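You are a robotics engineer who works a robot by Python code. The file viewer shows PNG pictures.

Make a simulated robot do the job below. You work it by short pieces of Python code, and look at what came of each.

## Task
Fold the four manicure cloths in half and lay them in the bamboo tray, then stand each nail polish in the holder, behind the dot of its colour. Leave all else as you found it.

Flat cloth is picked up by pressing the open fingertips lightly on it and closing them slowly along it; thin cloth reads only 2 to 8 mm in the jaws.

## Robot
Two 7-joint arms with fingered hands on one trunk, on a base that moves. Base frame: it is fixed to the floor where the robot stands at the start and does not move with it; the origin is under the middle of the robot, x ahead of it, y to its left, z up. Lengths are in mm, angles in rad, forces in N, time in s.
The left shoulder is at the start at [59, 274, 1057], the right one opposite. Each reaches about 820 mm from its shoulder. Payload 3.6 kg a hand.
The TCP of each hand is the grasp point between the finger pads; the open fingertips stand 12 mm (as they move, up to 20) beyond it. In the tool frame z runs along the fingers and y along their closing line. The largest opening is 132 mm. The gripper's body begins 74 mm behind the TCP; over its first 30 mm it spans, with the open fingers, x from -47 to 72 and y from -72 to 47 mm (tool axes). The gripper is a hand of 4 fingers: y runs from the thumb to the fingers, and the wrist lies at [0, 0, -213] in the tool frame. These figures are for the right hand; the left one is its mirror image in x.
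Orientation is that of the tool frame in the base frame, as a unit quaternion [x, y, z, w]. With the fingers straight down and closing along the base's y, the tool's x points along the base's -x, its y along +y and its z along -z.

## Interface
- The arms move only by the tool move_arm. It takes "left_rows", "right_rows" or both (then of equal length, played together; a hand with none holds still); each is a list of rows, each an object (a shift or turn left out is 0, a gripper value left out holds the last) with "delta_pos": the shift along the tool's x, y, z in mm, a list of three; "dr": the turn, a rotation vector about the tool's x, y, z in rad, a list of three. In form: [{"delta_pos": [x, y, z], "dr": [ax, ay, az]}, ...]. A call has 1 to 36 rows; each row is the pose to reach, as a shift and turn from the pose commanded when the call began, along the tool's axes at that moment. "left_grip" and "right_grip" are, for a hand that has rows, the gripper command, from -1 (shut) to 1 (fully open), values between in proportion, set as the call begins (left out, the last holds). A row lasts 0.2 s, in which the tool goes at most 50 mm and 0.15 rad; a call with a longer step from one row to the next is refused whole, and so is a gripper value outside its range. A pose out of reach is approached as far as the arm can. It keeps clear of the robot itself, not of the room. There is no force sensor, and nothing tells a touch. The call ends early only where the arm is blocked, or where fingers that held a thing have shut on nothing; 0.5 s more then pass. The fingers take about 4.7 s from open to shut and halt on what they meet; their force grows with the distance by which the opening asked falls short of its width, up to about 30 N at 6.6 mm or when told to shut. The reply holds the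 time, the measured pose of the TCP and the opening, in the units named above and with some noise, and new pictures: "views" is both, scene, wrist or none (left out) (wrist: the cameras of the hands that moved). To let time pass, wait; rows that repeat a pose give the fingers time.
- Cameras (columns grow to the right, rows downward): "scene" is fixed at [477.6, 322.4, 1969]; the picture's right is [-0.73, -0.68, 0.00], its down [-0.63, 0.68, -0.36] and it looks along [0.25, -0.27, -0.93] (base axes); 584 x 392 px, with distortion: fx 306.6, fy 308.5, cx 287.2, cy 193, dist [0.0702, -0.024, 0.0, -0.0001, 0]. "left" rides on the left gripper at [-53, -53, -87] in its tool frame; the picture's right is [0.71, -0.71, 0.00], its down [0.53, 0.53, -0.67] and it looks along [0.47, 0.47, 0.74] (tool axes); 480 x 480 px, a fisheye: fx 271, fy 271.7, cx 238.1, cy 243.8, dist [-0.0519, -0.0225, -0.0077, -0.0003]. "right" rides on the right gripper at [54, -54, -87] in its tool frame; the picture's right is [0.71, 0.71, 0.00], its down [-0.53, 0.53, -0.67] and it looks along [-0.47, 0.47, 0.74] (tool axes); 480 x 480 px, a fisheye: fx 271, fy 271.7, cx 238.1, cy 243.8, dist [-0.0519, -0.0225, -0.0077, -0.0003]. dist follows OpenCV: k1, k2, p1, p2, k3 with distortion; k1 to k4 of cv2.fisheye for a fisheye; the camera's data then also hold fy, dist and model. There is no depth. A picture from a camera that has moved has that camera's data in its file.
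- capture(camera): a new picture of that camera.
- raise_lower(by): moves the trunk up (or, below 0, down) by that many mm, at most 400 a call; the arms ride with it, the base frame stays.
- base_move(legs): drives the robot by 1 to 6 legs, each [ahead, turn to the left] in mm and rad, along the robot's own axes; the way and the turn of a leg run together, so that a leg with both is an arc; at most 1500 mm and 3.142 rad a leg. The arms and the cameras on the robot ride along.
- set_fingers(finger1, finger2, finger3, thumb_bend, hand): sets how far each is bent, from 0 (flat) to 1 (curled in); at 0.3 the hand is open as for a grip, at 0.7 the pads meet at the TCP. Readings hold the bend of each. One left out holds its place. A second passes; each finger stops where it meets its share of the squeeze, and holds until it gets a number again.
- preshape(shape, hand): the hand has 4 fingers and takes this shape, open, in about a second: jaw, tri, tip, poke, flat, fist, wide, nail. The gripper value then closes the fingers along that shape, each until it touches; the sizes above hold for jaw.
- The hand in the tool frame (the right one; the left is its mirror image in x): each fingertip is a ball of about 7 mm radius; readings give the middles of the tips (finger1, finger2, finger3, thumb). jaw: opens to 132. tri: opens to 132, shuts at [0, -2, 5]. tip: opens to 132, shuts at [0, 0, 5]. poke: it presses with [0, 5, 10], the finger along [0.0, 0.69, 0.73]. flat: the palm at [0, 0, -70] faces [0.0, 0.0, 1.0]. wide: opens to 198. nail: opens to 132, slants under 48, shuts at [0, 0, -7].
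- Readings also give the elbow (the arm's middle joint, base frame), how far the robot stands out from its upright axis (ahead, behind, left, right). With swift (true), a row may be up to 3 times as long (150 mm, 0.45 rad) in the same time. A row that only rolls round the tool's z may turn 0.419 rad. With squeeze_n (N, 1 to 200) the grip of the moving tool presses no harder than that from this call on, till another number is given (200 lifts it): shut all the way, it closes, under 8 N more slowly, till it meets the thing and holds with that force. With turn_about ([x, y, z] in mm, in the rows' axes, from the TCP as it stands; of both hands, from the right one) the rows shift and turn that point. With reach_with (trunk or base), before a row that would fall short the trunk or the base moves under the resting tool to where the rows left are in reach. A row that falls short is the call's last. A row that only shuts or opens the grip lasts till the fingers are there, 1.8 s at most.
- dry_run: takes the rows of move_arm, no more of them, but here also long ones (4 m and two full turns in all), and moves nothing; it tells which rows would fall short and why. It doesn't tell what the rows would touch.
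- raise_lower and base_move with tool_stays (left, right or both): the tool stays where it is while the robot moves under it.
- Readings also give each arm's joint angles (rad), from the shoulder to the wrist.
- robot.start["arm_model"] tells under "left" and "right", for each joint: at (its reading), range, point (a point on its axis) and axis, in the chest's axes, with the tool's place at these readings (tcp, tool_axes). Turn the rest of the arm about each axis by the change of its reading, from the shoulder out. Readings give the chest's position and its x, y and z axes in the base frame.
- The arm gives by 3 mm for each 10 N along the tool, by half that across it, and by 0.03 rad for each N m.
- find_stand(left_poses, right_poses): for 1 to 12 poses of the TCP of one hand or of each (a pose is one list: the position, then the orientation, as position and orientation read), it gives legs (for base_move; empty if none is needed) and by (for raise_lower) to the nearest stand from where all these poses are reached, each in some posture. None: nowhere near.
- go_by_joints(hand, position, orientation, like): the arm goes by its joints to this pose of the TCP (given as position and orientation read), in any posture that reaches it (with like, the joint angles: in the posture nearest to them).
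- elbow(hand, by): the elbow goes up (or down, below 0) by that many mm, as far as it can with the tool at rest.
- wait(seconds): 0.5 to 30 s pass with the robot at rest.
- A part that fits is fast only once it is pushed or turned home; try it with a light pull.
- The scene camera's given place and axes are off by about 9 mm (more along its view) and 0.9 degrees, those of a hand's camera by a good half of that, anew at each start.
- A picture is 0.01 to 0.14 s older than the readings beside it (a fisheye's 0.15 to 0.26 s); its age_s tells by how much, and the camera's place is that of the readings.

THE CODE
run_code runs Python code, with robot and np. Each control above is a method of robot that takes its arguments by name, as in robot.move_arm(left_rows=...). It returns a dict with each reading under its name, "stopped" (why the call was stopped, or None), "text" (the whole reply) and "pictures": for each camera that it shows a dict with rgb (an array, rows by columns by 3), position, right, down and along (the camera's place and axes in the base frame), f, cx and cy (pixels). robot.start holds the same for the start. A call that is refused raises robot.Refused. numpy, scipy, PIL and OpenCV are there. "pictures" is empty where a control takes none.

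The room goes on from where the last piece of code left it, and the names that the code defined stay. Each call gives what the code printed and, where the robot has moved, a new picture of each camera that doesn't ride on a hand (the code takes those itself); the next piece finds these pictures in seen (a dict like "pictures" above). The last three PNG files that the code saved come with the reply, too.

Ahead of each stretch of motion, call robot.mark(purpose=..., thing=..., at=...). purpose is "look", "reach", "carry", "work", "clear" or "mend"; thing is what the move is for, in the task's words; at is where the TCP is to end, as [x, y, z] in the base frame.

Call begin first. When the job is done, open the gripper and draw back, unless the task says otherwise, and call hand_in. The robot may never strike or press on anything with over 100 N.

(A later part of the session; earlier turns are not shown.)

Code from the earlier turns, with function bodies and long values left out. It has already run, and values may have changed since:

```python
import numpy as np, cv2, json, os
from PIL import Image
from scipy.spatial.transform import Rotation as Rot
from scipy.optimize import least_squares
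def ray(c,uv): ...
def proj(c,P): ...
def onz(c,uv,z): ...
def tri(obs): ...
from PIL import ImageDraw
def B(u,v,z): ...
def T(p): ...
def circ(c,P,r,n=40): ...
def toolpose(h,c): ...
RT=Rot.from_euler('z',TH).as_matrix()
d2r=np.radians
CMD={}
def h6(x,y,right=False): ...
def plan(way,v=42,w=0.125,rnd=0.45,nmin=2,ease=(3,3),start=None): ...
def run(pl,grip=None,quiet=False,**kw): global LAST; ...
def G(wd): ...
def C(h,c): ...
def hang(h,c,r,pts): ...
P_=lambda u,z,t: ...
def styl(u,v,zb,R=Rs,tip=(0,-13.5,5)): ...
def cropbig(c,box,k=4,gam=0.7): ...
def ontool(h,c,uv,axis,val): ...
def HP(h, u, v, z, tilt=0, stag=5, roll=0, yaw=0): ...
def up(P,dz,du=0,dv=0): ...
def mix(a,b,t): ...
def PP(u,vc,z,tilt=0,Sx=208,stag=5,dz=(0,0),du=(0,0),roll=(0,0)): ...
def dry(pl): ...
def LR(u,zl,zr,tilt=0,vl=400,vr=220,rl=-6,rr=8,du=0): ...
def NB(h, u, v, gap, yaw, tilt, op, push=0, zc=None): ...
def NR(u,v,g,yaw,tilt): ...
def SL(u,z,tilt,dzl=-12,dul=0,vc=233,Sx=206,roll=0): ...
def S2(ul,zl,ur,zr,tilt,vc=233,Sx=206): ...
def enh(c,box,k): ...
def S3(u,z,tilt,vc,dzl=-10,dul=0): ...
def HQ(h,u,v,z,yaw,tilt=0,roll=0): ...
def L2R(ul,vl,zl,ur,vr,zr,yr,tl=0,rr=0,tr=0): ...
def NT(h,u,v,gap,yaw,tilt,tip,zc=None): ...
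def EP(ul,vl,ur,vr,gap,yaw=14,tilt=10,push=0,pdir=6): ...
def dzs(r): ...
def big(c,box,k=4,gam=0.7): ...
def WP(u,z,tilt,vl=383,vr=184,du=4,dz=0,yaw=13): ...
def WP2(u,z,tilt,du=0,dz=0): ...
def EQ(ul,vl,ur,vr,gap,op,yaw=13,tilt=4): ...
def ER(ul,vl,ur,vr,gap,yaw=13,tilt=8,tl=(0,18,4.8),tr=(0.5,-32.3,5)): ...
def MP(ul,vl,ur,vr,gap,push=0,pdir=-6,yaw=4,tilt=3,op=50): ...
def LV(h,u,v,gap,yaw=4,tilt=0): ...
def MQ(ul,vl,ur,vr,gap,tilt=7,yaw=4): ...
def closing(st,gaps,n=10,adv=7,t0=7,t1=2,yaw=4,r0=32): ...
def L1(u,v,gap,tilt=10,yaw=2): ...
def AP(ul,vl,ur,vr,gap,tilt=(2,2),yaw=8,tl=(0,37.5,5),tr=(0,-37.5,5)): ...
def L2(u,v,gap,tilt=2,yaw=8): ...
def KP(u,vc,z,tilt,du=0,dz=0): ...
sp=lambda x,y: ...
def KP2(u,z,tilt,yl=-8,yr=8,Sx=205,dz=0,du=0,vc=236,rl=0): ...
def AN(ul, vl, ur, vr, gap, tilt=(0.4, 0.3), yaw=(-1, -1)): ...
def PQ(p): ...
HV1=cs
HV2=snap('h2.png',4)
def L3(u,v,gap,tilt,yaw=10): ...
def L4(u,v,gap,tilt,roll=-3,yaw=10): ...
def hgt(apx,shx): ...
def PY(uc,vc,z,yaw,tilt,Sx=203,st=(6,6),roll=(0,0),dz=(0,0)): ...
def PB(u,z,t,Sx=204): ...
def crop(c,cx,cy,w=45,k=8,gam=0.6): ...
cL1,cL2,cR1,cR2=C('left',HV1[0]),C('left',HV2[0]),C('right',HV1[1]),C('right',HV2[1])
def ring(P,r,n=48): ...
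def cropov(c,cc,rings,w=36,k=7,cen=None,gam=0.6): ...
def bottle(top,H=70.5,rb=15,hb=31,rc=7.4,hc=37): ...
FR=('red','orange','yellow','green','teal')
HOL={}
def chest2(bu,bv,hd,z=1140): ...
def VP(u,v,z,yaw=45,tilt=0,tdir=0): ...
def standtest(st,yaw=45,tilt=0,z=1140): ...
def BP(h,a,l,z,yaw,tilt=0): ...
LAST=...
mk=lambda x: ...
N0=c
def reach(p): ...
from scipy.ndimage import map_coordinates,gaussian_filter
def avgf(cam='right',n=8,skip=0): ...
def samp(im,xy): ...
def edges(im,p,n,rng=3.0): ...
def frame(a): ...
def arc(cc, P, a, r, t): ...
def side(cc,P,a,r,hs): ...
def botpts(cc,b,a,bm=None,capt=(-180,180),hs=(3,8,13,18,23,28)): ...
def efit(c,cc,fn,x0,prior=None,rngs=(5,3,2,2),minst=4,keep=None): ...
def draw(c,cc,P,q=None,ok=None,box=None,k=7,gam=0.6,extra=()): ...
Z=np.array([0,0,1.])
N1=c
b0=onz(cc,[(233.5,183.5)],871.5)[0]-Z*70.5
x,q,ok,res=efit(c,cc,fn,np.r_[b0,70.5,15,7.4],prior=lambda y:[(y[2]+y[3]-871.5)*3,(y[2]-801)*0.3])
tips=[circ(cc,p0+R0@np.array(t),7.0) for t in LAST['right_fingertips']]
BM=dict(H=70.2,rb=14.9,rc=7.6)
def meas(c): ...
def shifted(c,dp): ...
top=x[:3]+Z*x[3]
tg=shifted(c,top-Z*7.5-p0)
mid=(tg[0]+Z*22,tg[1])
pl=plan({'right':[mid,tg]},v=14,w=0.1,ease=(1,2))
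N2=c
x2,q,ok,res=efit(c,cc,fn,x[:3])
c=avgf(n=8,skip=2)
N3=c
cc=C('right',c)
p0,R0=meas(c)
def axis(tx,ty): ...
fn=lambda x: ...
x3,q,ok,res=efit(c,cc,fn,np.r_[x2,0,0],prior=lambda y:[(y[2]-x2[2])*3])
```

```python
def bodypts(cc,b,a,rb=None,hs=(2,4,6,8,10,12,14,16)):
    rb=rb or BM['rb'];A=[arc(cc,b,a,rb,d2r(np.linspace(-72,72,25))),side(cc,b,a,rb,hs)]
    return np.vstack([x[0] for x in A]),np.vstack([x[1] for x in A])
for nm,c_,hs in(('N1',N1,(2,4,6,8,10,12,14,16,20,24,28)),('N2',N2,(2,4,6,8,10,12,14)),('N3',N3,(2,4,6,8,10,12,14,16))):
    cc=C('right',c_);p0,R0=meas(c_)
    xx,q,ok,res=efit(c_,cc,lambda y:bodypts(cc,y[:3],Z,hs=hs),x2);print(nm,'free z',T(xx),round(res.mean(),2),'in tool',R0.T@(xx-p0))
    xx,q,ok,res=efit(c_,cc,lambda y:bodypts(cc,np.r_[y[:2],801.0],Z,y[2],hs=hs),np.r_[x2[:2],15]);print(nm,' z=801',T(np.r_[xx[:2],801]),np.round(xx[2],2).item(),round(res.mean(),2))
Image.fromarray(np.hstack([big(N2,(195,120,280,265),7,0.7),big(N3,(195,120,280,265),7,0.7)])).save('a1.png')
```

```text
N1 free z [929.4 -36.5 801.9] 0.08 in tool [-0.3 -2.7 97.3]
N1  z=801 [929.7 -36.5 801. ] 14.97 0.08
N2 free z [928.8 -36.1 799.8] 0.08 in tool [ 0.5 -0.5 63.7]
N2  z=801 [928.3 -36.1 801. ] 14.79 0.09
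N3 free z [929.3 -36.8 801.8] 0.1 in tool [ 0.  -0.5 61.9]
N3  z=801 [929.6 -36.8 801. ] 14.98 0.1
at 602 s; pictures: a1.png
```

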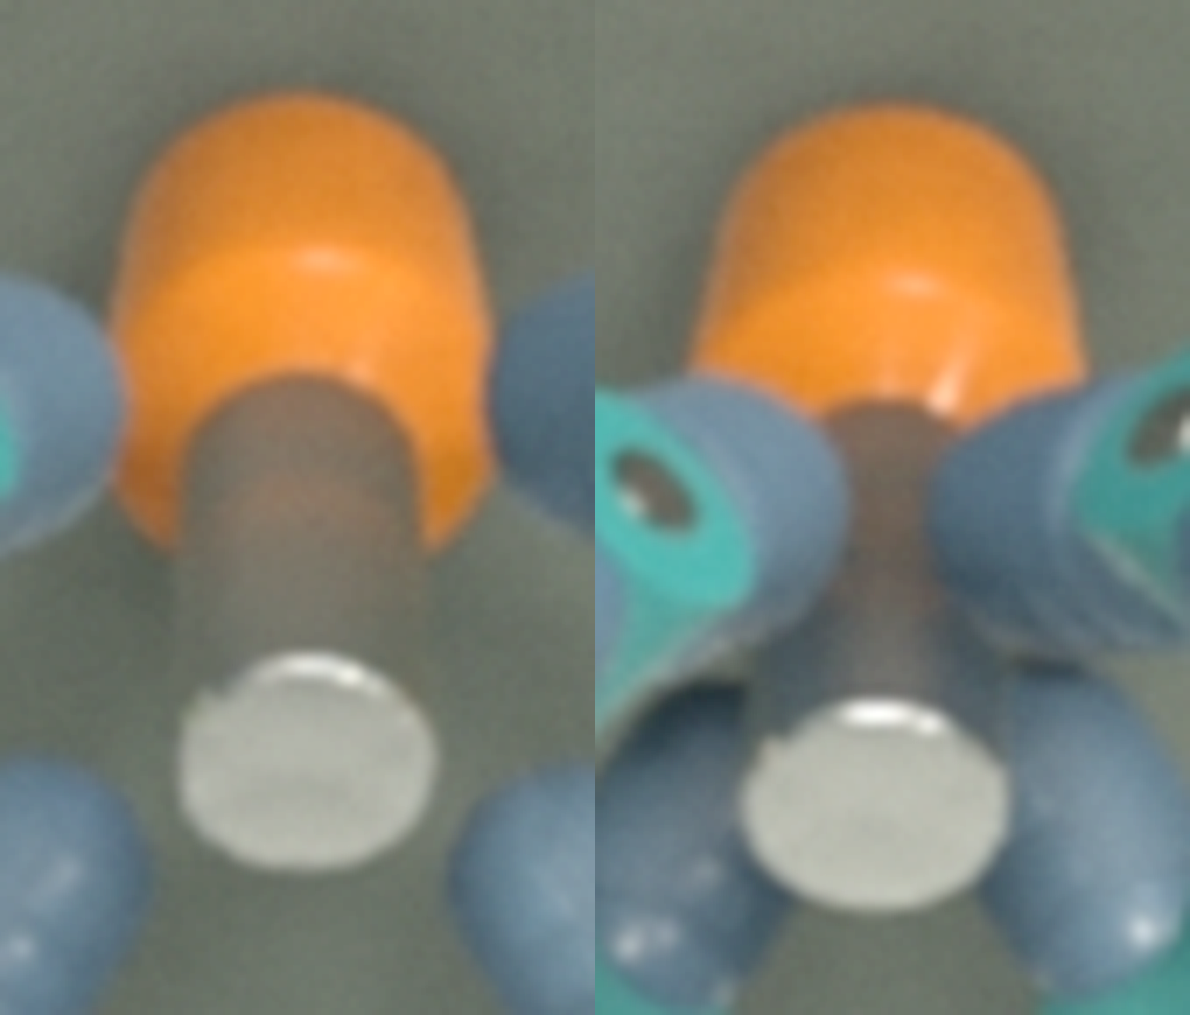

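```python
h=HOL['orange']+[-2.5,-2.5,0]
a=T(CMD['right'][0])
w=[VP(a[0],a[1],905),VP(905,-190,945),VP(h[0],h[1],925),VP(h[0],h[1],896)]
pl=plan({'right':w},v=28,w=0.1,rnd=0.5,ease=(3,4))
if dry(pl):
    robot.mark(purpose='carry',thing='orange nail polish',at=B(h[0],h[1],868).tolist())
    r=run(pl)
    c=avgf(n=10,skip=3);N4=c
    Image.fromarray(big(c,(0,0,480,480),2,0.7)).save('h.png')
    print(T(meas(c)[0]))
```

```text
dry 16 ok
t 605.8 stopped None base [ 325.9 -202.4   36. ] chest z 1142.4 0.0188
  left [525.5 233.4 999.9] cmd-meas [-1.  -0.4  0.4] z [0.07, 0.046, -0.997] yaw -143.8 w 21.1 bend [0.05, 0.63, 0.06, 0.64] tips [[-95.4, -0.1, -9.2], [-0.6, 18.0, 4.6], [94.3, 0.1, -8.4], [0.4, -17.6, 4.9]] q [1.4, 1.16, -1.1, 2.05, -1.51, 1.6, 1.2] elb [ 253.3  355.2 1190.9]
  right [ 894.4 -331.9  895. ] cmd-meas [-0.6  0.1  1. ] z [0.002, -0.001, -1.0] yaw 45.2 w 11.8 bend [0.67, 0.67, 0.66, 0.66] tips [[10.3, -0.2, 6.2], [0.7, 12.0, 4.9], [-13.5, 0.1, 4.8], [-0.2, -13.4, 4.5]] q [1.03, 1.61, -1.21, 1.98, 1.61, -1.28, 0.46] elb [ 777.6 -584.7 1192.2]
  note: ["right joints allow a turn about the tool's z of: [2.443, -3.316]"]
[ 894.2 -330.6  894.7]
at 606 s; pictures: scene, h.png
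```

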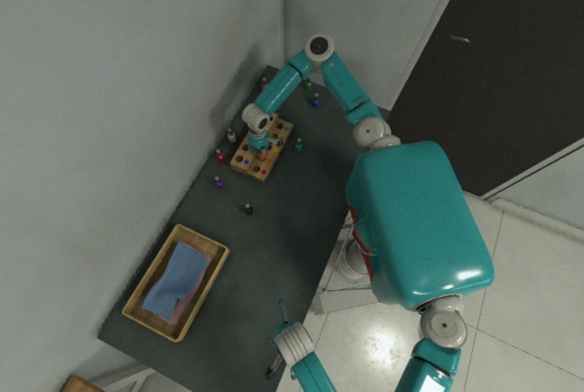

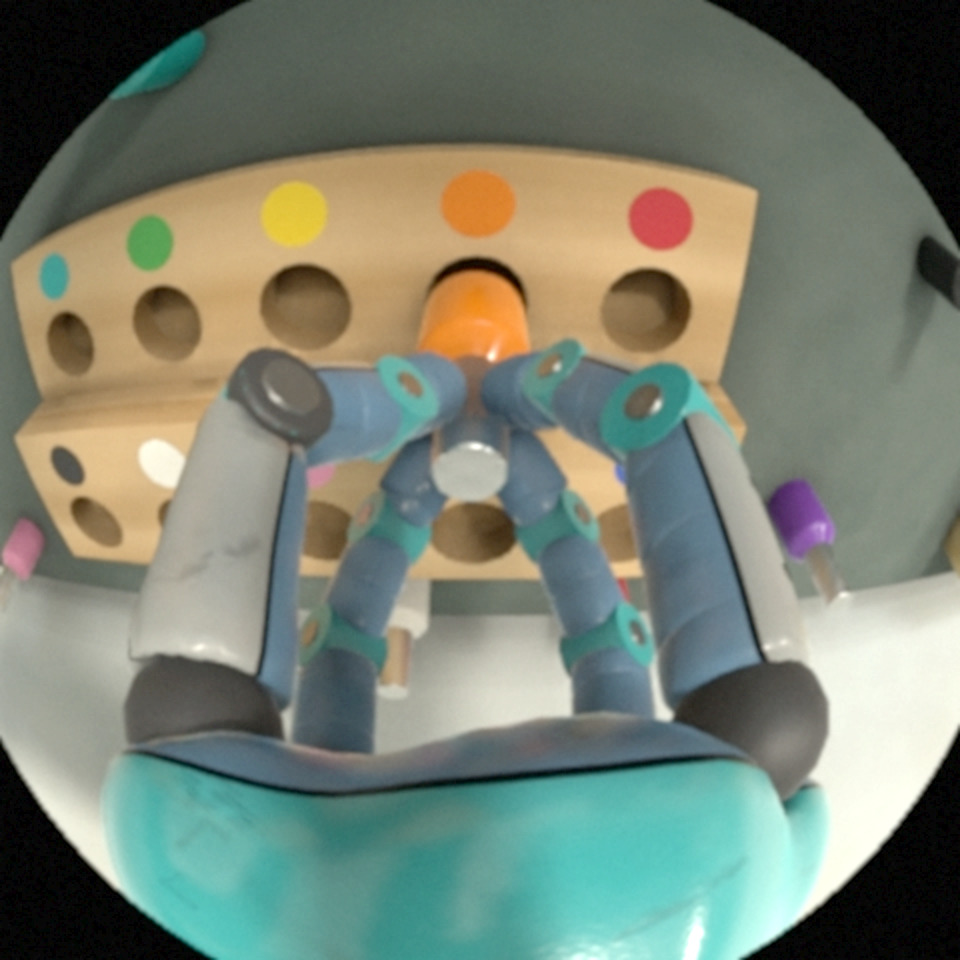

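```python
HM=dict(p=57.0,d=33.0,R=16.0,r=11.0,tu=75.5,tz=29.0)
IDX={n:(0,2-i) for i,n in enumerate(FR)};IDX.update({n:(1,2-i) for i,n in enumerate(('blue','purple','pink','white','black'))})
def hframe(x):
    Rm=RT@Rot.from_rotvec([x[4] if len(x)>4 else 0,x[5] if len(x)>4 else 0,x[3]]).as_matrix();return x[:3],Rm
def hcen(x,n,dot=False,m=None):
    m=m or HM;o,Rm=hframe(x);t,k=IDX[n];return o+Rm@np.array([t*m['tu']-(m['d'] if dot else 0),k*m['p'],t*m['tz']])
def holpts(x,holes,dots,m=None):
    m=m or HM;o,Rm=hframe(x);t=np.linspace(0,2*np.pi,20,endpoint=False);d=np.c_[np.cos(t),np.sin(t),0*t]@Rm.T;P=[];P2=[]
    for L,dot,rr in((holes,False,m['R']),(dots,True,m['r'])):
        for n in L: c0=hcen(x,n,dot,m);P.append(c0+rr*d);P2.append(c0+(rr+.3)*d)
    return np.vstack(P),np.vstack(P2)
def woodkeep(p,ci,co):
    r,g,b=co.T;return (r>1.08*g)&(r<1.6*g)&(g>1.15*b)&(g<2.1*b)&(r>45)
c=N4;cc=C('right',c)
x0=np.r_[B(*(HOL['yellow']+[-2.5,-2.5,0])),0,0,0]
ALL=list(IDX)
xh,q,ok,res=efit(c,cc,lambda y:holpts(y,['red','yellow','green','teal'],list(FR)),x0[:4],rngs=(7,4,2,2),keep=woodkeep);print(T(xh[:3]),xh[3],res.mean(),ok.sum())
mm=lambda y:dict(p=57.0,d=y[6],R=y[7],r=y[8],tu=y[9],tz=y[10])
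fn=lambda y:holpts(y,ALL,ALL,mm(y))
y,q,ok,res=efit(c,cc,fn,np.r_[xh,0,0,33,16,11,75.5,29],rngs=(3,2,2),keep=woodkeep);print(T(y[:3]),np.round(np.degrees(y[3:6]),2).tolist(),np.round(y[6:],2).tolist(),res.mean(),ok.sum())
draw(c,cc,fn(y)[0],q,ok,(0,60,400,300),4).save('a1.png')
p0,R0=meas(c)
xb,q,ok,res=efit(c,cc,lambda y:bodypts(cc,y[:3],Z,hs=(2,4,6,8,10,12,14,16)),p0+R0@[0,-.5,62]);print('foot',T(xb),res.mean(),ok.sum(),R0.T@(xb-p0))
print('hole',T(hcen(y,'orange',m=mm(y))))
draw(c,cc,bodypts(cc,xb,Z)[0],q,ok,(195,115,285,200),10,extra=[proj(cc,holpts(y,['orange'],[],mm(y))[0])]).save('a2.png')
```

```text
[ 893.4 -387.3  822. ] -0.003130603403848711 0.25364269364715447 180
[ 893.8 -387.3  821.8] [-0.31, -0.22, 0.17] [33.62, 16.17, 10.95, 75.8, 29.47] 0.19631299525787563 286
foot [ 893.7 -330.9  833.1] 0.1189456816527862 41 [ 0.2 -0.6 61.6]
hole [ 894.1 -330.3  821.6]
at 606 s; pictures: a1.png, a2.png
```

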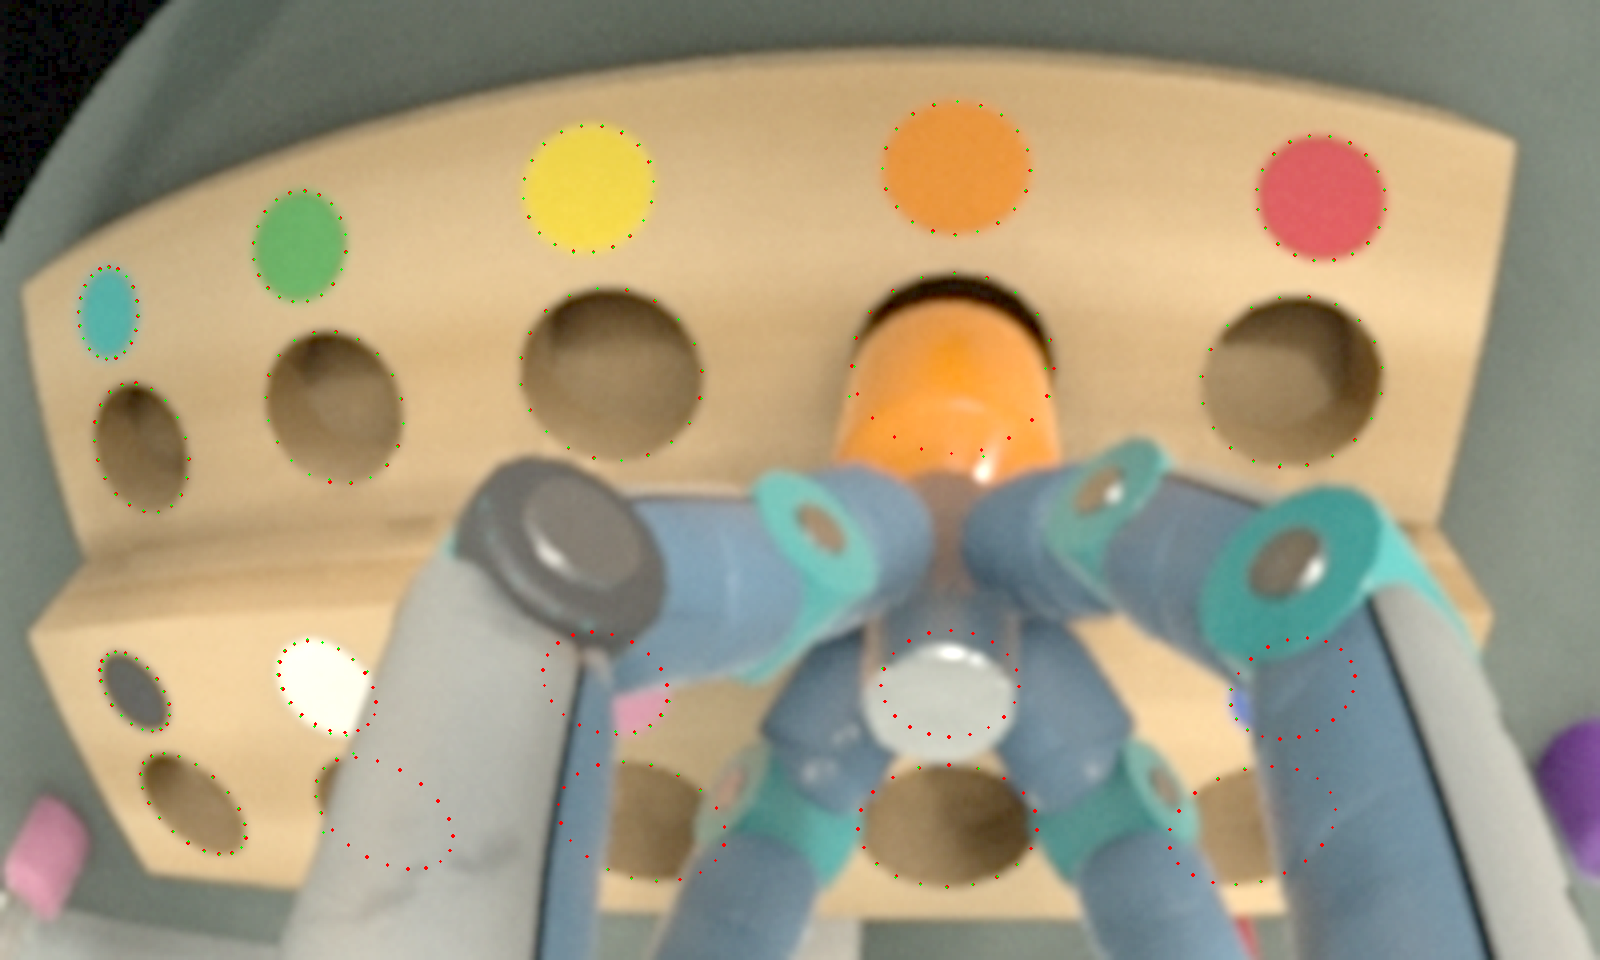

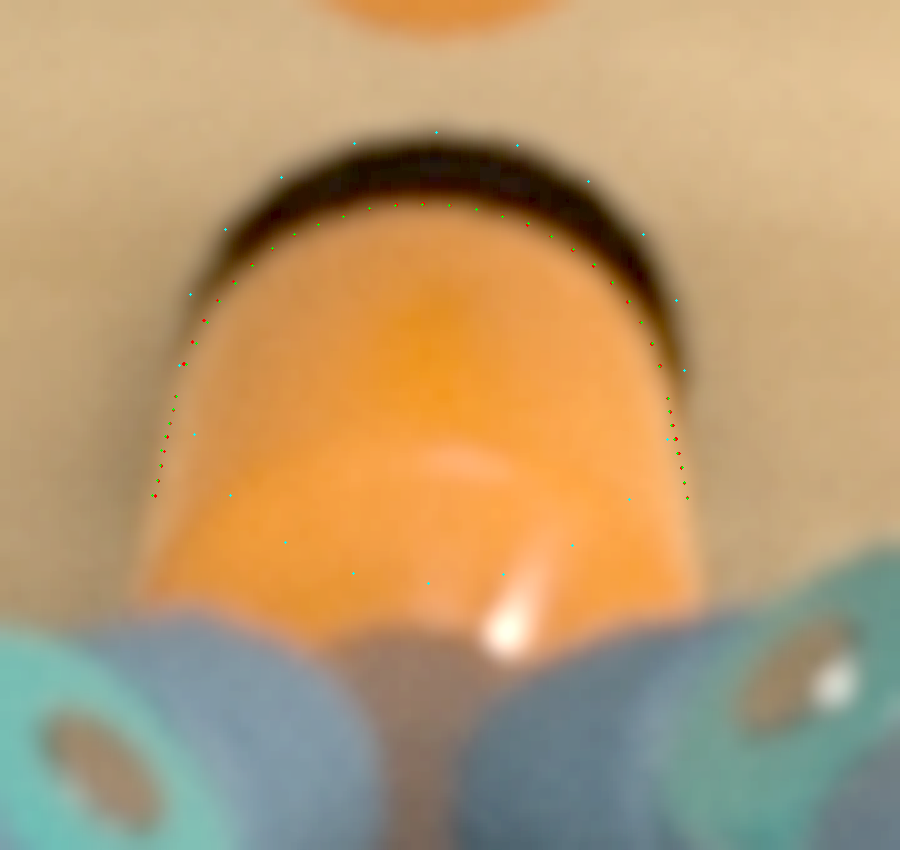

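```python
HM=dict(p=57.0,d=33.6,R=16.17,r=10.95,tu=75.8,tz=29.5);XH=y[:6].copy()
ex=[proj(cc,ring(hcen(XH,n)-Z*dd,16.17,60)) for n in('yellow','red') for dd in(12,16,20)]
draw(c,cc,holpts(XH,['yellow','red'],[])[0],None,None,(120,120,360,190),6,gam=0.45,extra=ex).save('a2.png')
hc=hcen(XH,'orange');d=hc-xb;d[2]=0
t1=shifted(c,d*[0.7,1,0]-Z*6);t2=shifted(c,d*[0.7,1,0]-Z*18)
r=run(plan({'right':[t1,t2]},v=6,w=0.1,ease=(1,1)),quiet=True);print(dzs(r),r['right_fingertips'])
c=avgf(n=8,skip=3);N5=c;cc=C('right',c);p0,R0=meas(c)
xh,q,ok,res=efit(c,cc,lambda y:holpts(y,['red','yellow','green','teal'],list(FR)),XH,keep=woodkeep);print('hole',T(hcen(xh,'orange')),res.mean(),'tcp',T(p0))
Image.fromarray(np.hstack([big(N4,(195,115,285,265),6,0.7),big(c,(195,115,285,265),6,0.7)])).save('a1.png')
```

```text
note: ["right joints allow a turn about the tool's z of: [2.443, -3.491]"]
{'left': -0.4, 'right': -0.8} [[10.3, -0.2, 6.2], [0.7, 12.0, 4.9], [-13.5, 0.1, 4.8], [-0.2, -13.4, 4.5]]
hole [ 893.7 -330.4  823.5] 0.16199067201742695 tcp [ 894.2 -330.   877. ]
at 607 s; pictures: scene, a2.png, a1.png
```

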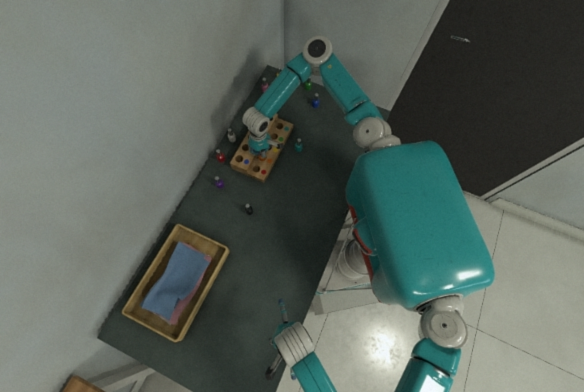

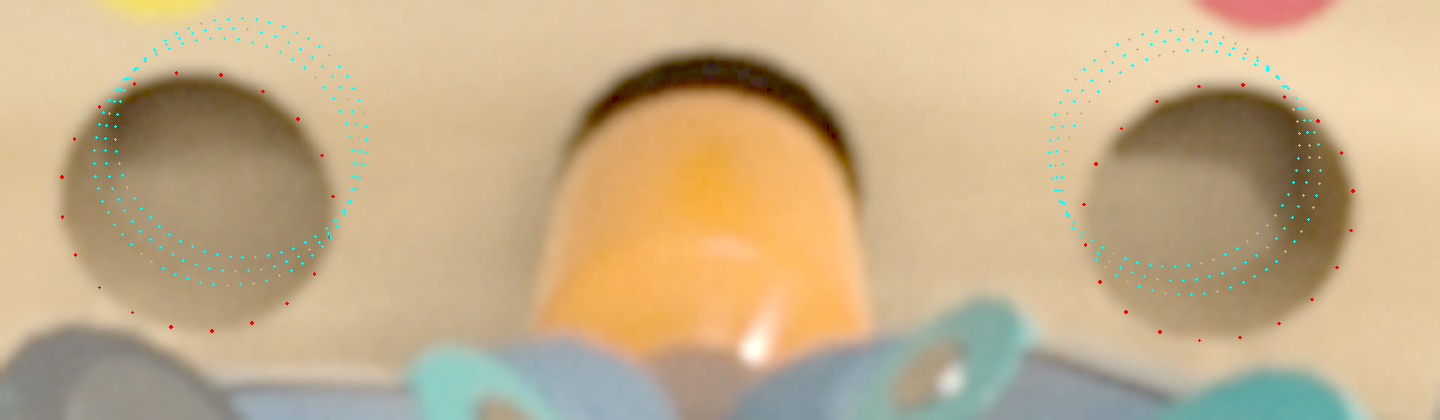

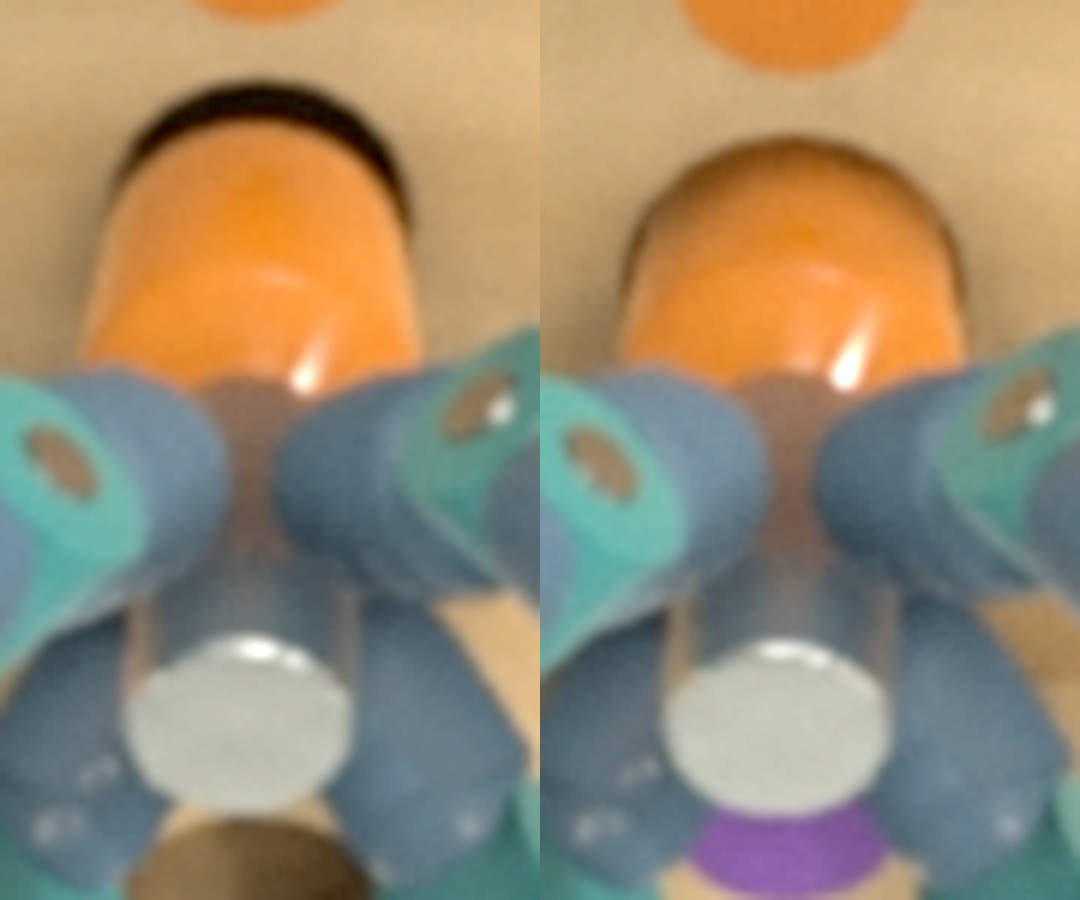

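```python
r=run(plan({'right':[shifted(c,-Z*9)]},v=5,w=0.1,ease=(1,1)),quiet=True);print(dzs(r),r['right_fingertips'])
c=avgf(n=6,skip=3);N6=c;cc=C('right',c);p0,R0=meas(c)
xh,q,ok,res=efit(c,cc,lambda y:holpts(y,['red','yellow','green','teal'],list(FR)),XH,keep=woodkeep);print('hole',T(hcen(xh,'orange')),res.mean(),'tcp',T(p0))
robot.mark(purpose='clear',thing='orange nail polish',at=(CMD['right'][0]+Z*50).tolist())
r=run({'right':[CMD['right']]},grip=G(34),quiet=True);print(r['time_s'],r['right_gripper_width'],dzs(r))
c=avgf(n=6,skip=3);N7=c
Image.fromarray(np.hstack([big(N5,(195,115,285,265),5,0.7),big(N6,(195,115,285,265),5,0.7),big(c,(195,115,285,265),5,0.7)])).save('a1.png')
```

```text
note: ["right joints allow a turn about the tool's z of: [2.443, -3.491]"]
{'left': -0.4, 'right': 5.7} [[11.6, -0.5, 5.8], [-0.1, 11.1, 5.7], [-13.5, 0.1, 4.8], [0.1, -12.2, 5.5]]
hole [ 894.  -330.   824.6] 0.17550967958473943 tcp [ 893.7 -329.   874.7]
  note: ["right joints allow a turn about the tool's z of: [2.443, -3.491]"]
609.1 34.6 {'left': -0.4, 'right': -0.6}
at 609 s; pictures: scene, a1.png
```

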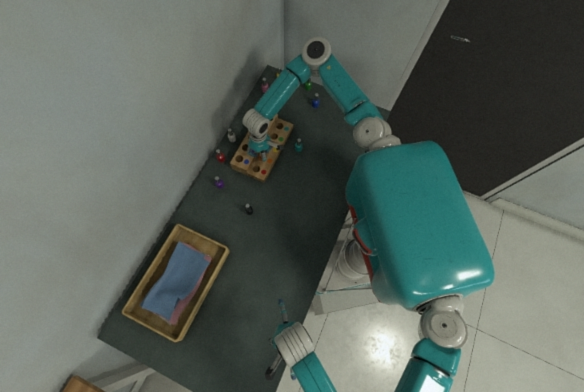

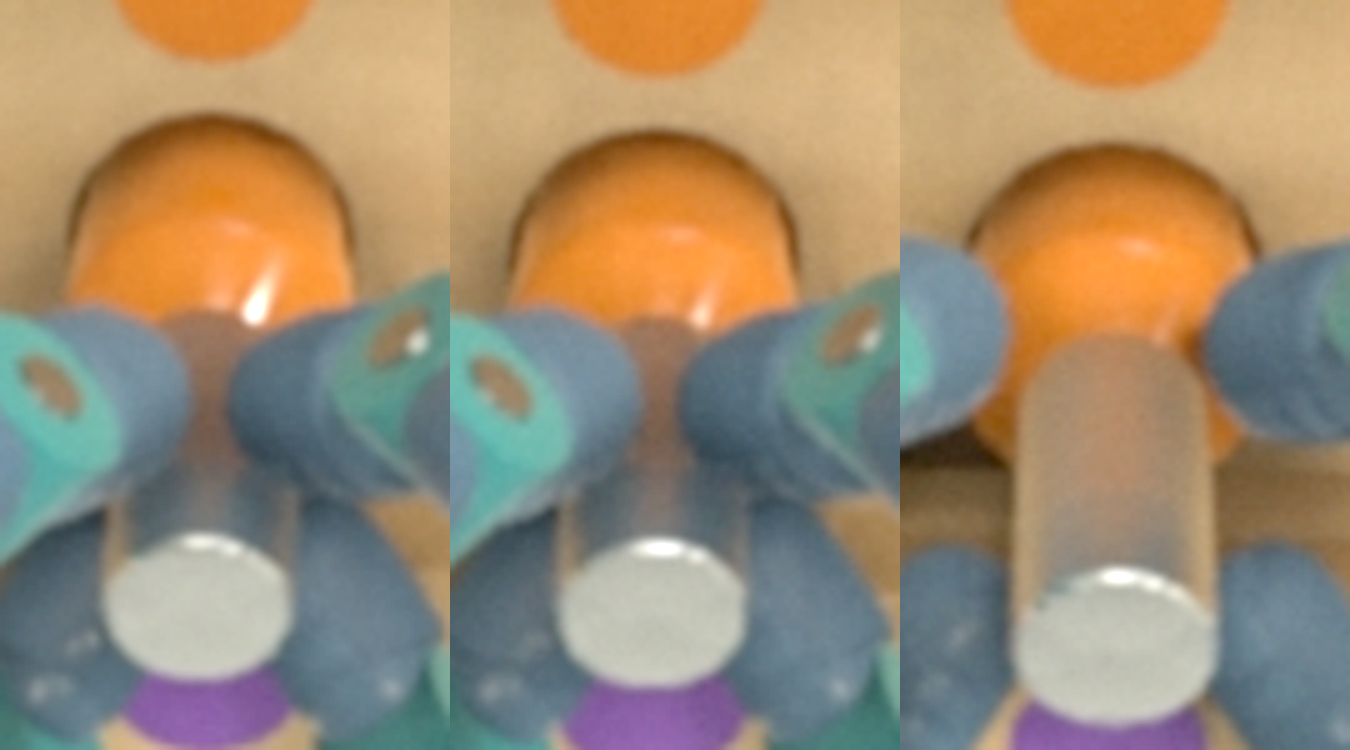

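```python
c=avgf(n=14);N7=c;cc=C('right',c);p0,R0=meas(c)
xh,q,ok,res=efit(c,cc,lambda y:holpts(y,['red','yellow','green','teal'],list(FR)),XH,keep=woodkeep);hc=hcen(xh,'orange');print('hole',T(hc),res.mean(),'tcp',T(p0))
def cappts(cc,P,r=7.5): return arc(cc,P,Z,r,d2r(np.r_[np.linspace(70,290,16)]))
xc,q,ok,res=efit(c,cc,lambda y:cappts(cc,np.r_[hc[:2]+B(0,y[0],0)[:2],y[1]]),[0,883]);print('cap',xc,res.mean(),'depth',hc[2]-(xc[1]-70.2))
ex=[proj(cc,ring(hcen(xh,n)-Z*dd,16.17,30)) for n in('yellow','red','green') for dd in(12,)]
a=np.array(draw(c,cc,holpts(xh,['yellow','red'],[])[0],None,None,(50,125,370,205),5,gam=1.0,extra=ex))
b_=np.array(Image.fromarray(np.clip((c['fl']-20)*3.6,0,255).astype(np.uint8)).crop((50,125,370,205)).resize((1600,400),Image.LANCZOS))
Image.fromarray(np.vstack([a,b_])).save('a2.png')
```

```text
hole [ 894.  -329.8  824.4] 0.1496839876149638 tcp [ 894.6 -329.7  868.2]
cap [  0.3 884.2] 0.1871883239764477 depth 10.426546424862408
at 609 s; pictures: a2.png
```

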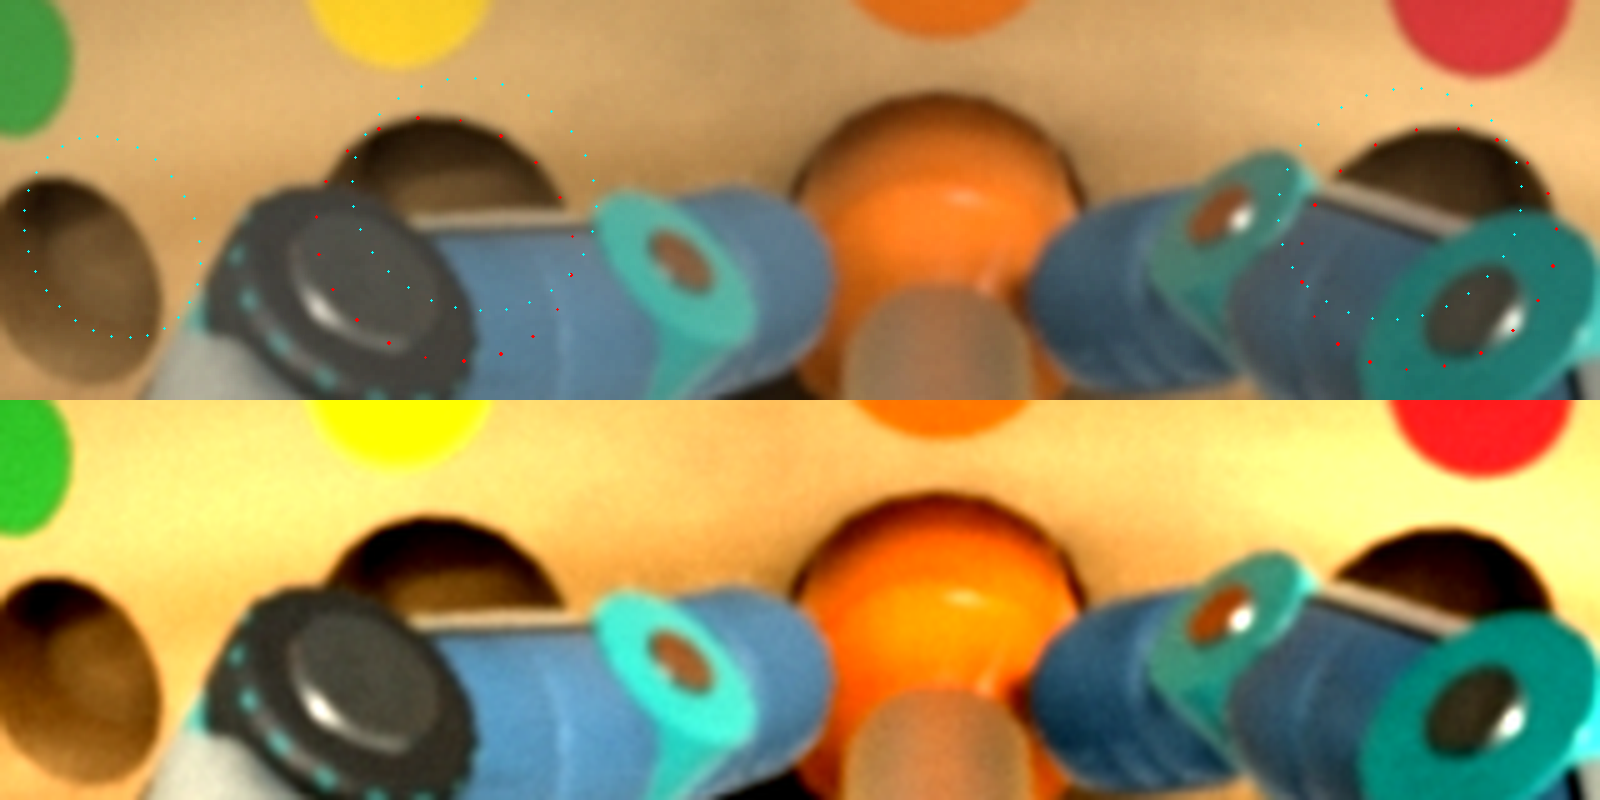

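```python
def holeview(c,xh,n,k=9,deps=(12,18)):
    cc=C('right',c);hc=hcen(xh,n);p=proj(cc,ring(hc,16.17));cx,cy=(p.min(0)+p.max(0))/2;w=27;box=(int(cx-w),int(cy-w),int(cx-w)+2*w,int(cy-w)+2*w)
    g=c['fl'].sum(2)[box[1]:box[3],box[0]:box[2]];g=np.log(g+5);ins=proj(cc,ring(hc,14.5))-box[:2]
    m=np.zeros(g.shape,np.uint8);cv2.fillPoly(m,[ins.round().astype(np.int32)],1);lo,hi=np.percentile(g[m>0],[1,99])
    g=np.clip((g-lo)/(hi-lo),0,1);im=Image.fromarray((g*255).astype(np.uint8)).resize((2*w*k,2*w*k),Image.BICUBIC).convert('RGB');d=ImageDraw.Draw(im)
    for dd,col in zip(deps,('cyan','red')):
        for z in proj(cc,ring(hc-Z*dd,16.17,24)): X,Y=(z[0]-box[0]+.5)*k,(z[1]-box[1]+.5)*k;d.ellipse([X-1.5,Y-1.5,X+1.5,Y+1.5],fill=col)
    return np.array(im)
v=[holeview(N4,XH,n) for n in('teal','green','yellow','red','black','purple')]
Image.fromarray(np.vstack([np.hstack(v[:3]),np.hstack(v[3:])])).save('a2.png')
```

```text
at 609 s; pictures: a2.png
```

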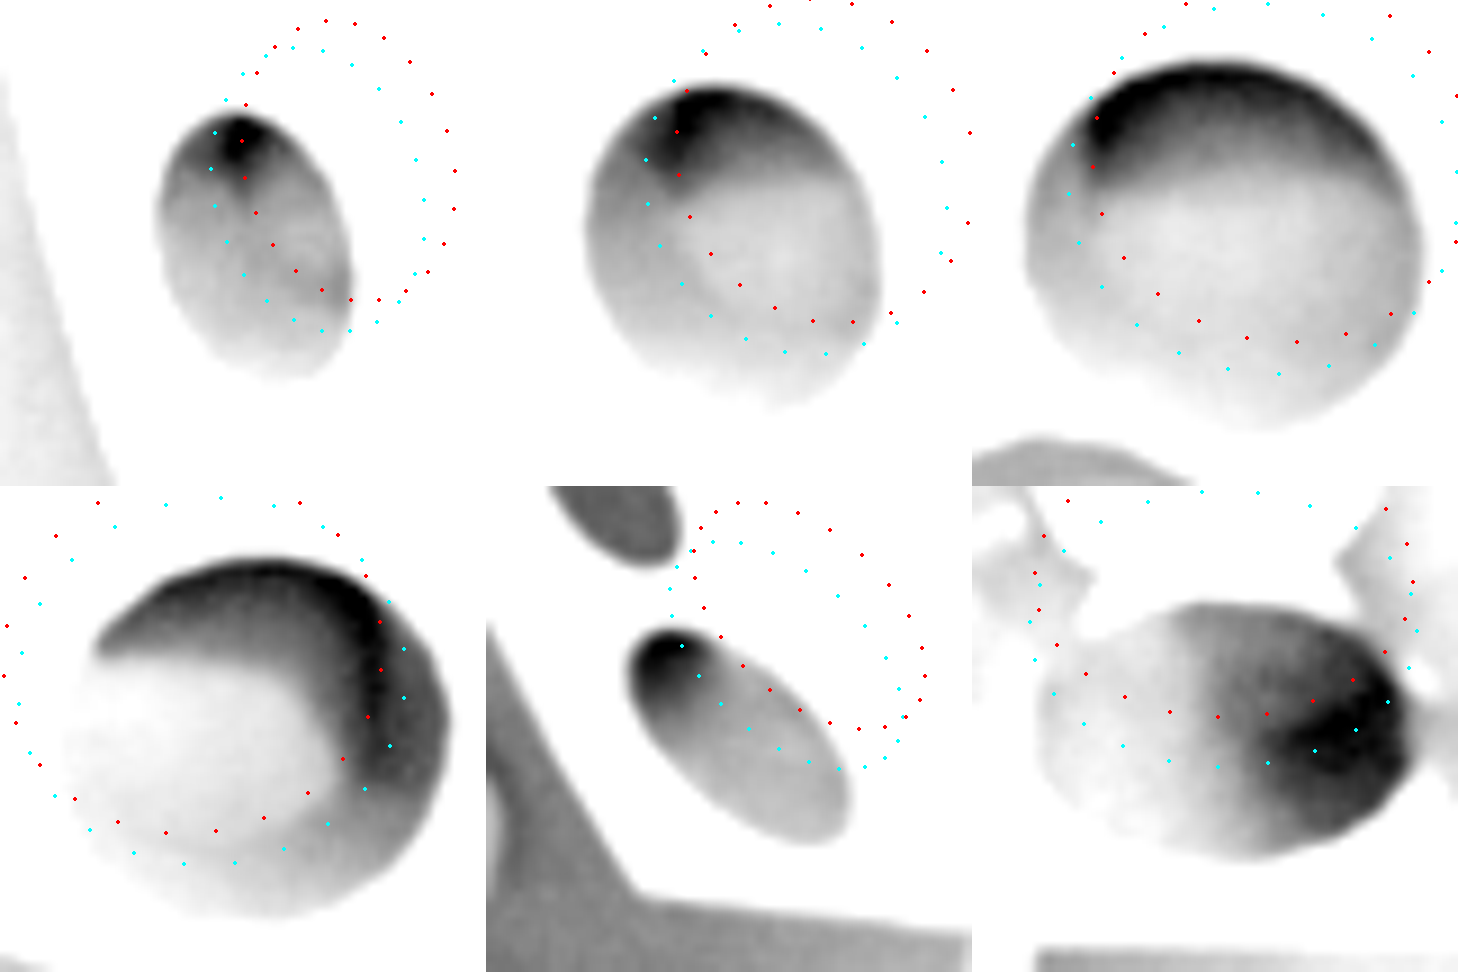

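```python
for nm,c_ in(('N0',N0),('N4',N4),('N5',N5),('N6',N6),('N7',N7)):
    cc=C('right',c_)
    if nm=='N0':
        xx,q,ok,res=efit(c_,cc,lambda y:holpts(y,['red','orange','yellow','purple','pink'],['red','orange','yellow','purple','pink']),XH[:4],keep=woodkeep)
        print(nm,T(cc['position']),T(hcen(xx,'orange')),round(res.mean(),2));continue
    o=[]
    for hs,ds,n in(([],['red','orange','yellow'],4),(['red','yellow','green','teal'],list(FR),4),(['red','yellow','green','teal'],list(FR),6),(ALL[2:]+['red'],ALL,6)):
        xx,q,ok,res=efit(c_,cc,lambda y:holpts(y,hs,ds),XH[:n],keep=woodkeep,rngs=(5,3,2,2,2));o.append((T(hcen(xx,'orange')).round(1).tolist(),np.degrees(xx[3:]).round(2).tolist(),round(res.mean(),2)))
    print(nm,T(cc['position']));[print('   ',z) for z in o]
```

```text
N0 [ 763.9  -69.7 1088.7] [ 894.8 -334.7  822.5] 0.2
N4 [ 826.5 -331.1  983.5]
    ([894.0, -330.3, 821.7], [-0.31], np.float64(0.13))
    ([894.0, -330.3, 821.9], [-0.24], np.float64(0.17))
    ([894.1, -330.3, 821.6], [-0.3, -0.21, 0.19], np.float64(0.14))
    ([894.1, -330.3, 821.6], [-0.3, -0.21, 0.18], np.float64(0.18))
N5 [ 826.6 -330.5  965.8]
    ([893.7, -330.4, 823.6], [-0.24], np.float64(0.14))
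    ([893.7, -330.4, 823.7], [-0.2], np.float64(0.17))
    ([893.7, -330.4, 823.5], [-0.24, -0.13, 0.11], np.float64(0.16))
    ([893.7, -330.4, 823.4], [-0.25, -0.16, 0.18], np.float64(0.22))
N6 [ 825.7 -329.7  963.3]
    ([894.0, -330.0, 824.7], [-0.21], np.float64(0.19))
    ([894.0, -330.0, 824.8], [-0.18], np.float64(0.19))
    ([894.0, -330.0, 824.6], [-0.23, -0.17, 0.12], np.float64(0.17))
    ([894.1, -330.0, 824.5], [-0.23, -0.17, 0.21], np.float64(0.23))
N7 [ 826.9 -330.1  957. ]
    ([894.0, -329.8, 824.6], [-0.22], np.float64(0.17))
    ([893.9, -329.9, 824.8], [-0.2], np.float64(0.18))
    ([894.0, -329.8, 824.4], [-0.26, -0.21, 0.27], np.float64(0.15))
    ([894.0, -329.8, 824.5], [-0.26, -0.17, 0.23], np.float64(0.2))
at 609 s; pictures: none, as the robot has not moved
```

```python
ims=[crop(HV1[0],*h6(655,215),30,8),crop(HV1[0],*h6(590,392),30,8),crop(HV1[1],*h6(1222,215,True),30,8)]
im2=[crop(HV2[0],*h6(585,116),30,8),crop(HV2[0],*h6(543,330),30,8),crop(HV2[1],*h6(1320,150,True),30,8)]
Image.fromarray(np.vstack([np.hstack(ims),np.hstack(im2)])).save('a2.png')
Image.fromarray(big(N0,(0,110,130,260),7,0.6)).save('a1.png')
```

```text
at 609 s; pictures: a2.png, a1.png
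```

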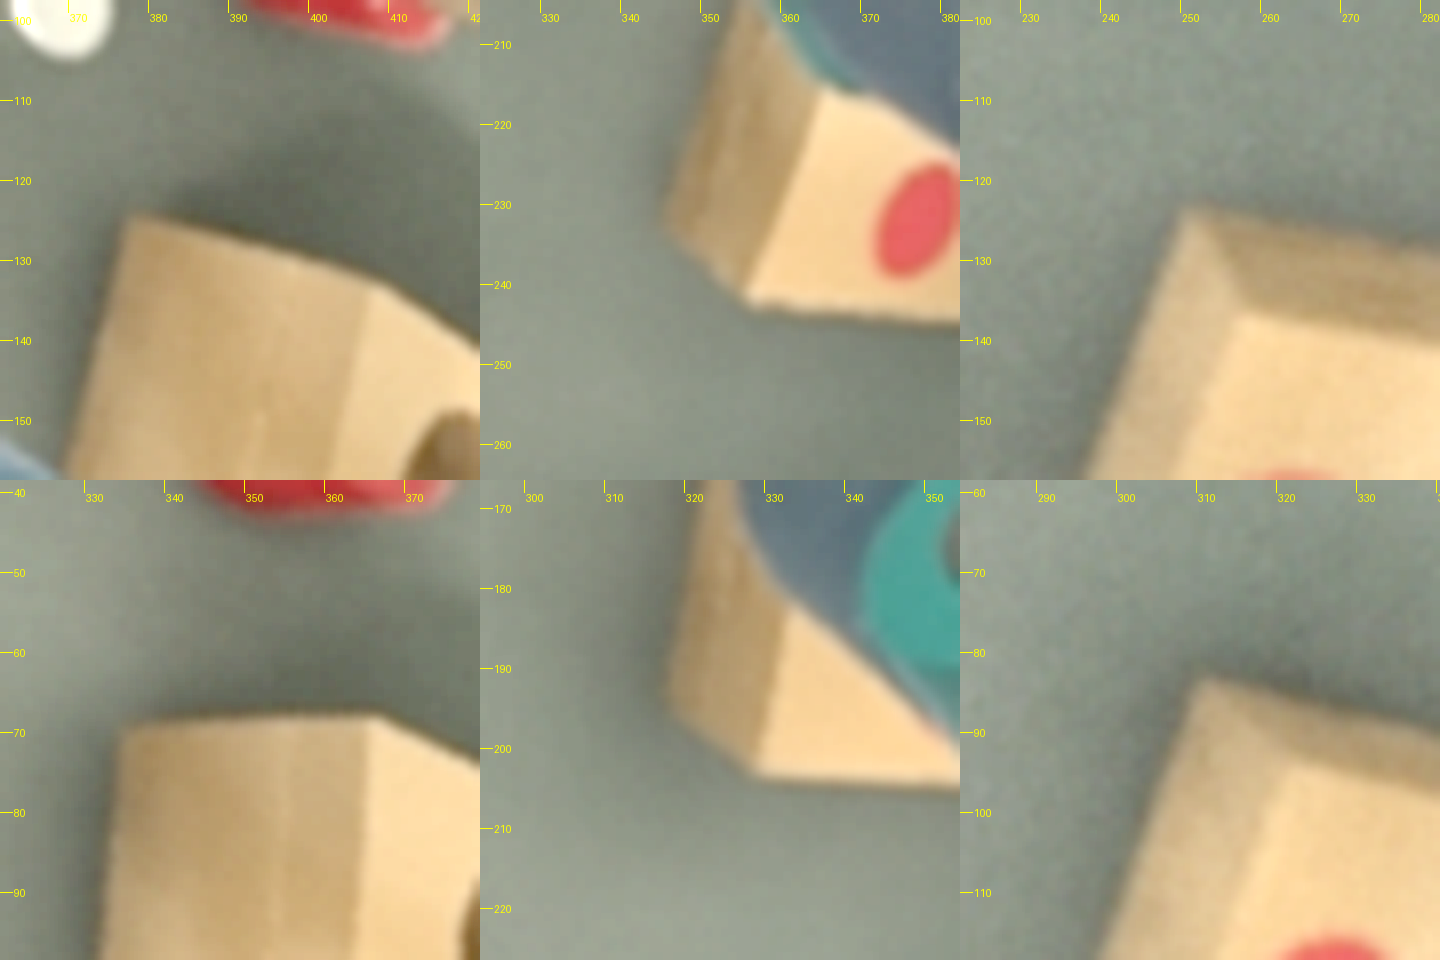

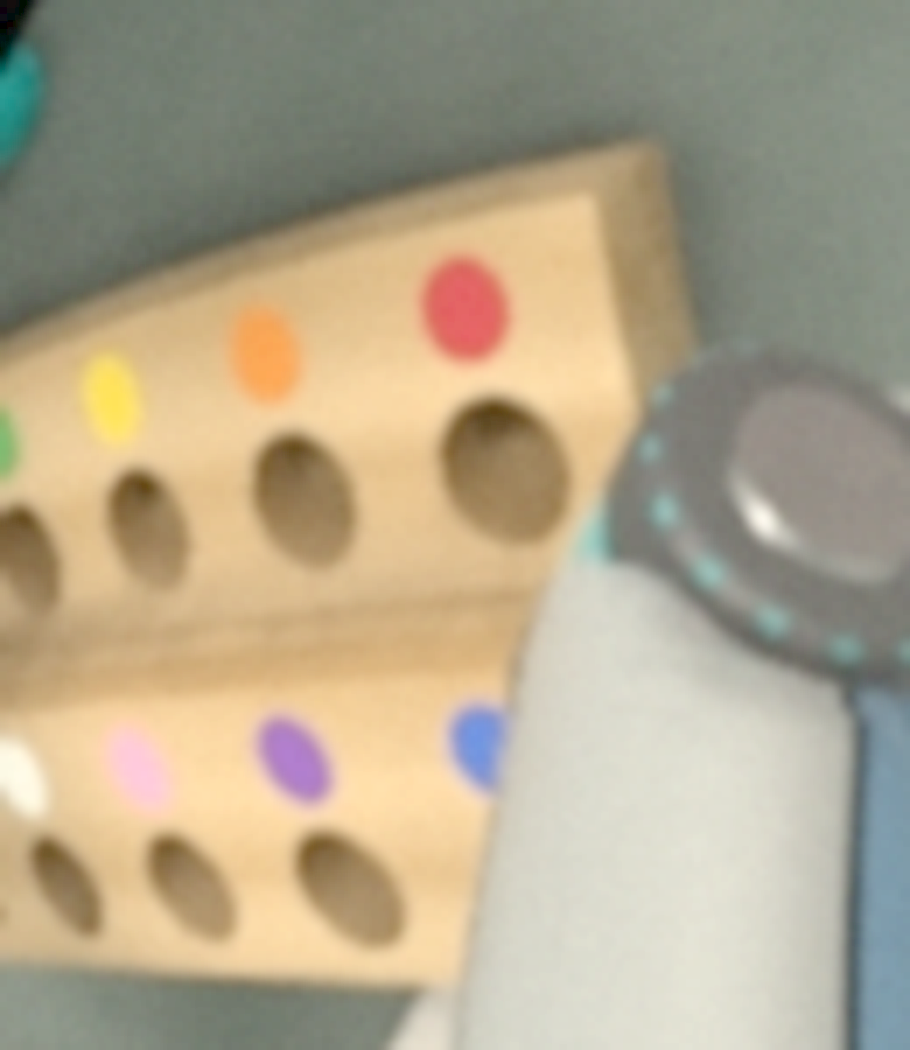

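```python
for n,o in {'back bottom':[(cL1,(377.3,124.2)),(cL2,(334.8,69.3))],'back top':[(cL1,(408,133.2)),(cL2,(366.3,68))],'front bottom':[(cL1,(344.8,233)),(cL2,(317.4,194.8))],'front top':[(cL1,(355.3,242.5)),(cL2,(328.5,203.4))],
 'R front bottom':[(cR1,(250.5,123.2)),(cR2,(310.3,83))],'R front top':[(cR1,(257,136.7)),(cR2,(321.8,93.9))]}.items():
    P,e=tri(o);print(n,T(P),np.round(e,1))
def vh(cc,ptop,pbot,z):
    a=onz(cc,[ptop],z)[0];d=ray(cc,pbot)[0];t=((a-cc['position'])[:2]@d[:2])/(d[:2]@d[:2]);return z-(cc['position']+t*d)[2]
print(vh(cL1,(355.3,242.5),(344.8,233),825),vh(cL2,(328.5,203.4),(317.4,194.8),825),vh(cR1,(257,136.7),(250.5,123.2),824.5),vh(cR2,(321.8,93.9),(310.3,83),824.5),vh(C('right',N0),(595/7-.5,110+194/7-.5),(662/7-.5,110+141/7-.5),822.5))
print(vh(cL1,(408,133.2),(377.3,124.2),854.5),vh(cL2,(366.3,68),(334.8,69.3),854.5))
```

```text
back bottom [1001.  -243.8  794.7] [0.2 0.2]
back top [1000.5 -243.   851.7] [0.6 0.6]
front bottom [ 846.9 -241.2  797.9] [0. 0.]
front top [ 846.3 -240.8  823.6] [0.1 0.1]
R front bottom [ 840.4 -245.6  799.7] [0.2 0.2]
R front top [ 840.8 -245.8  825.2] [0.1 0.1]
25.458849647723696 25.549266543017552 26.03174757122872 26.500781512006824 25.933207138964235
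54.88158184081772 55.51741353671605
at 609 s; pictures: none, as the robot has not moved
```

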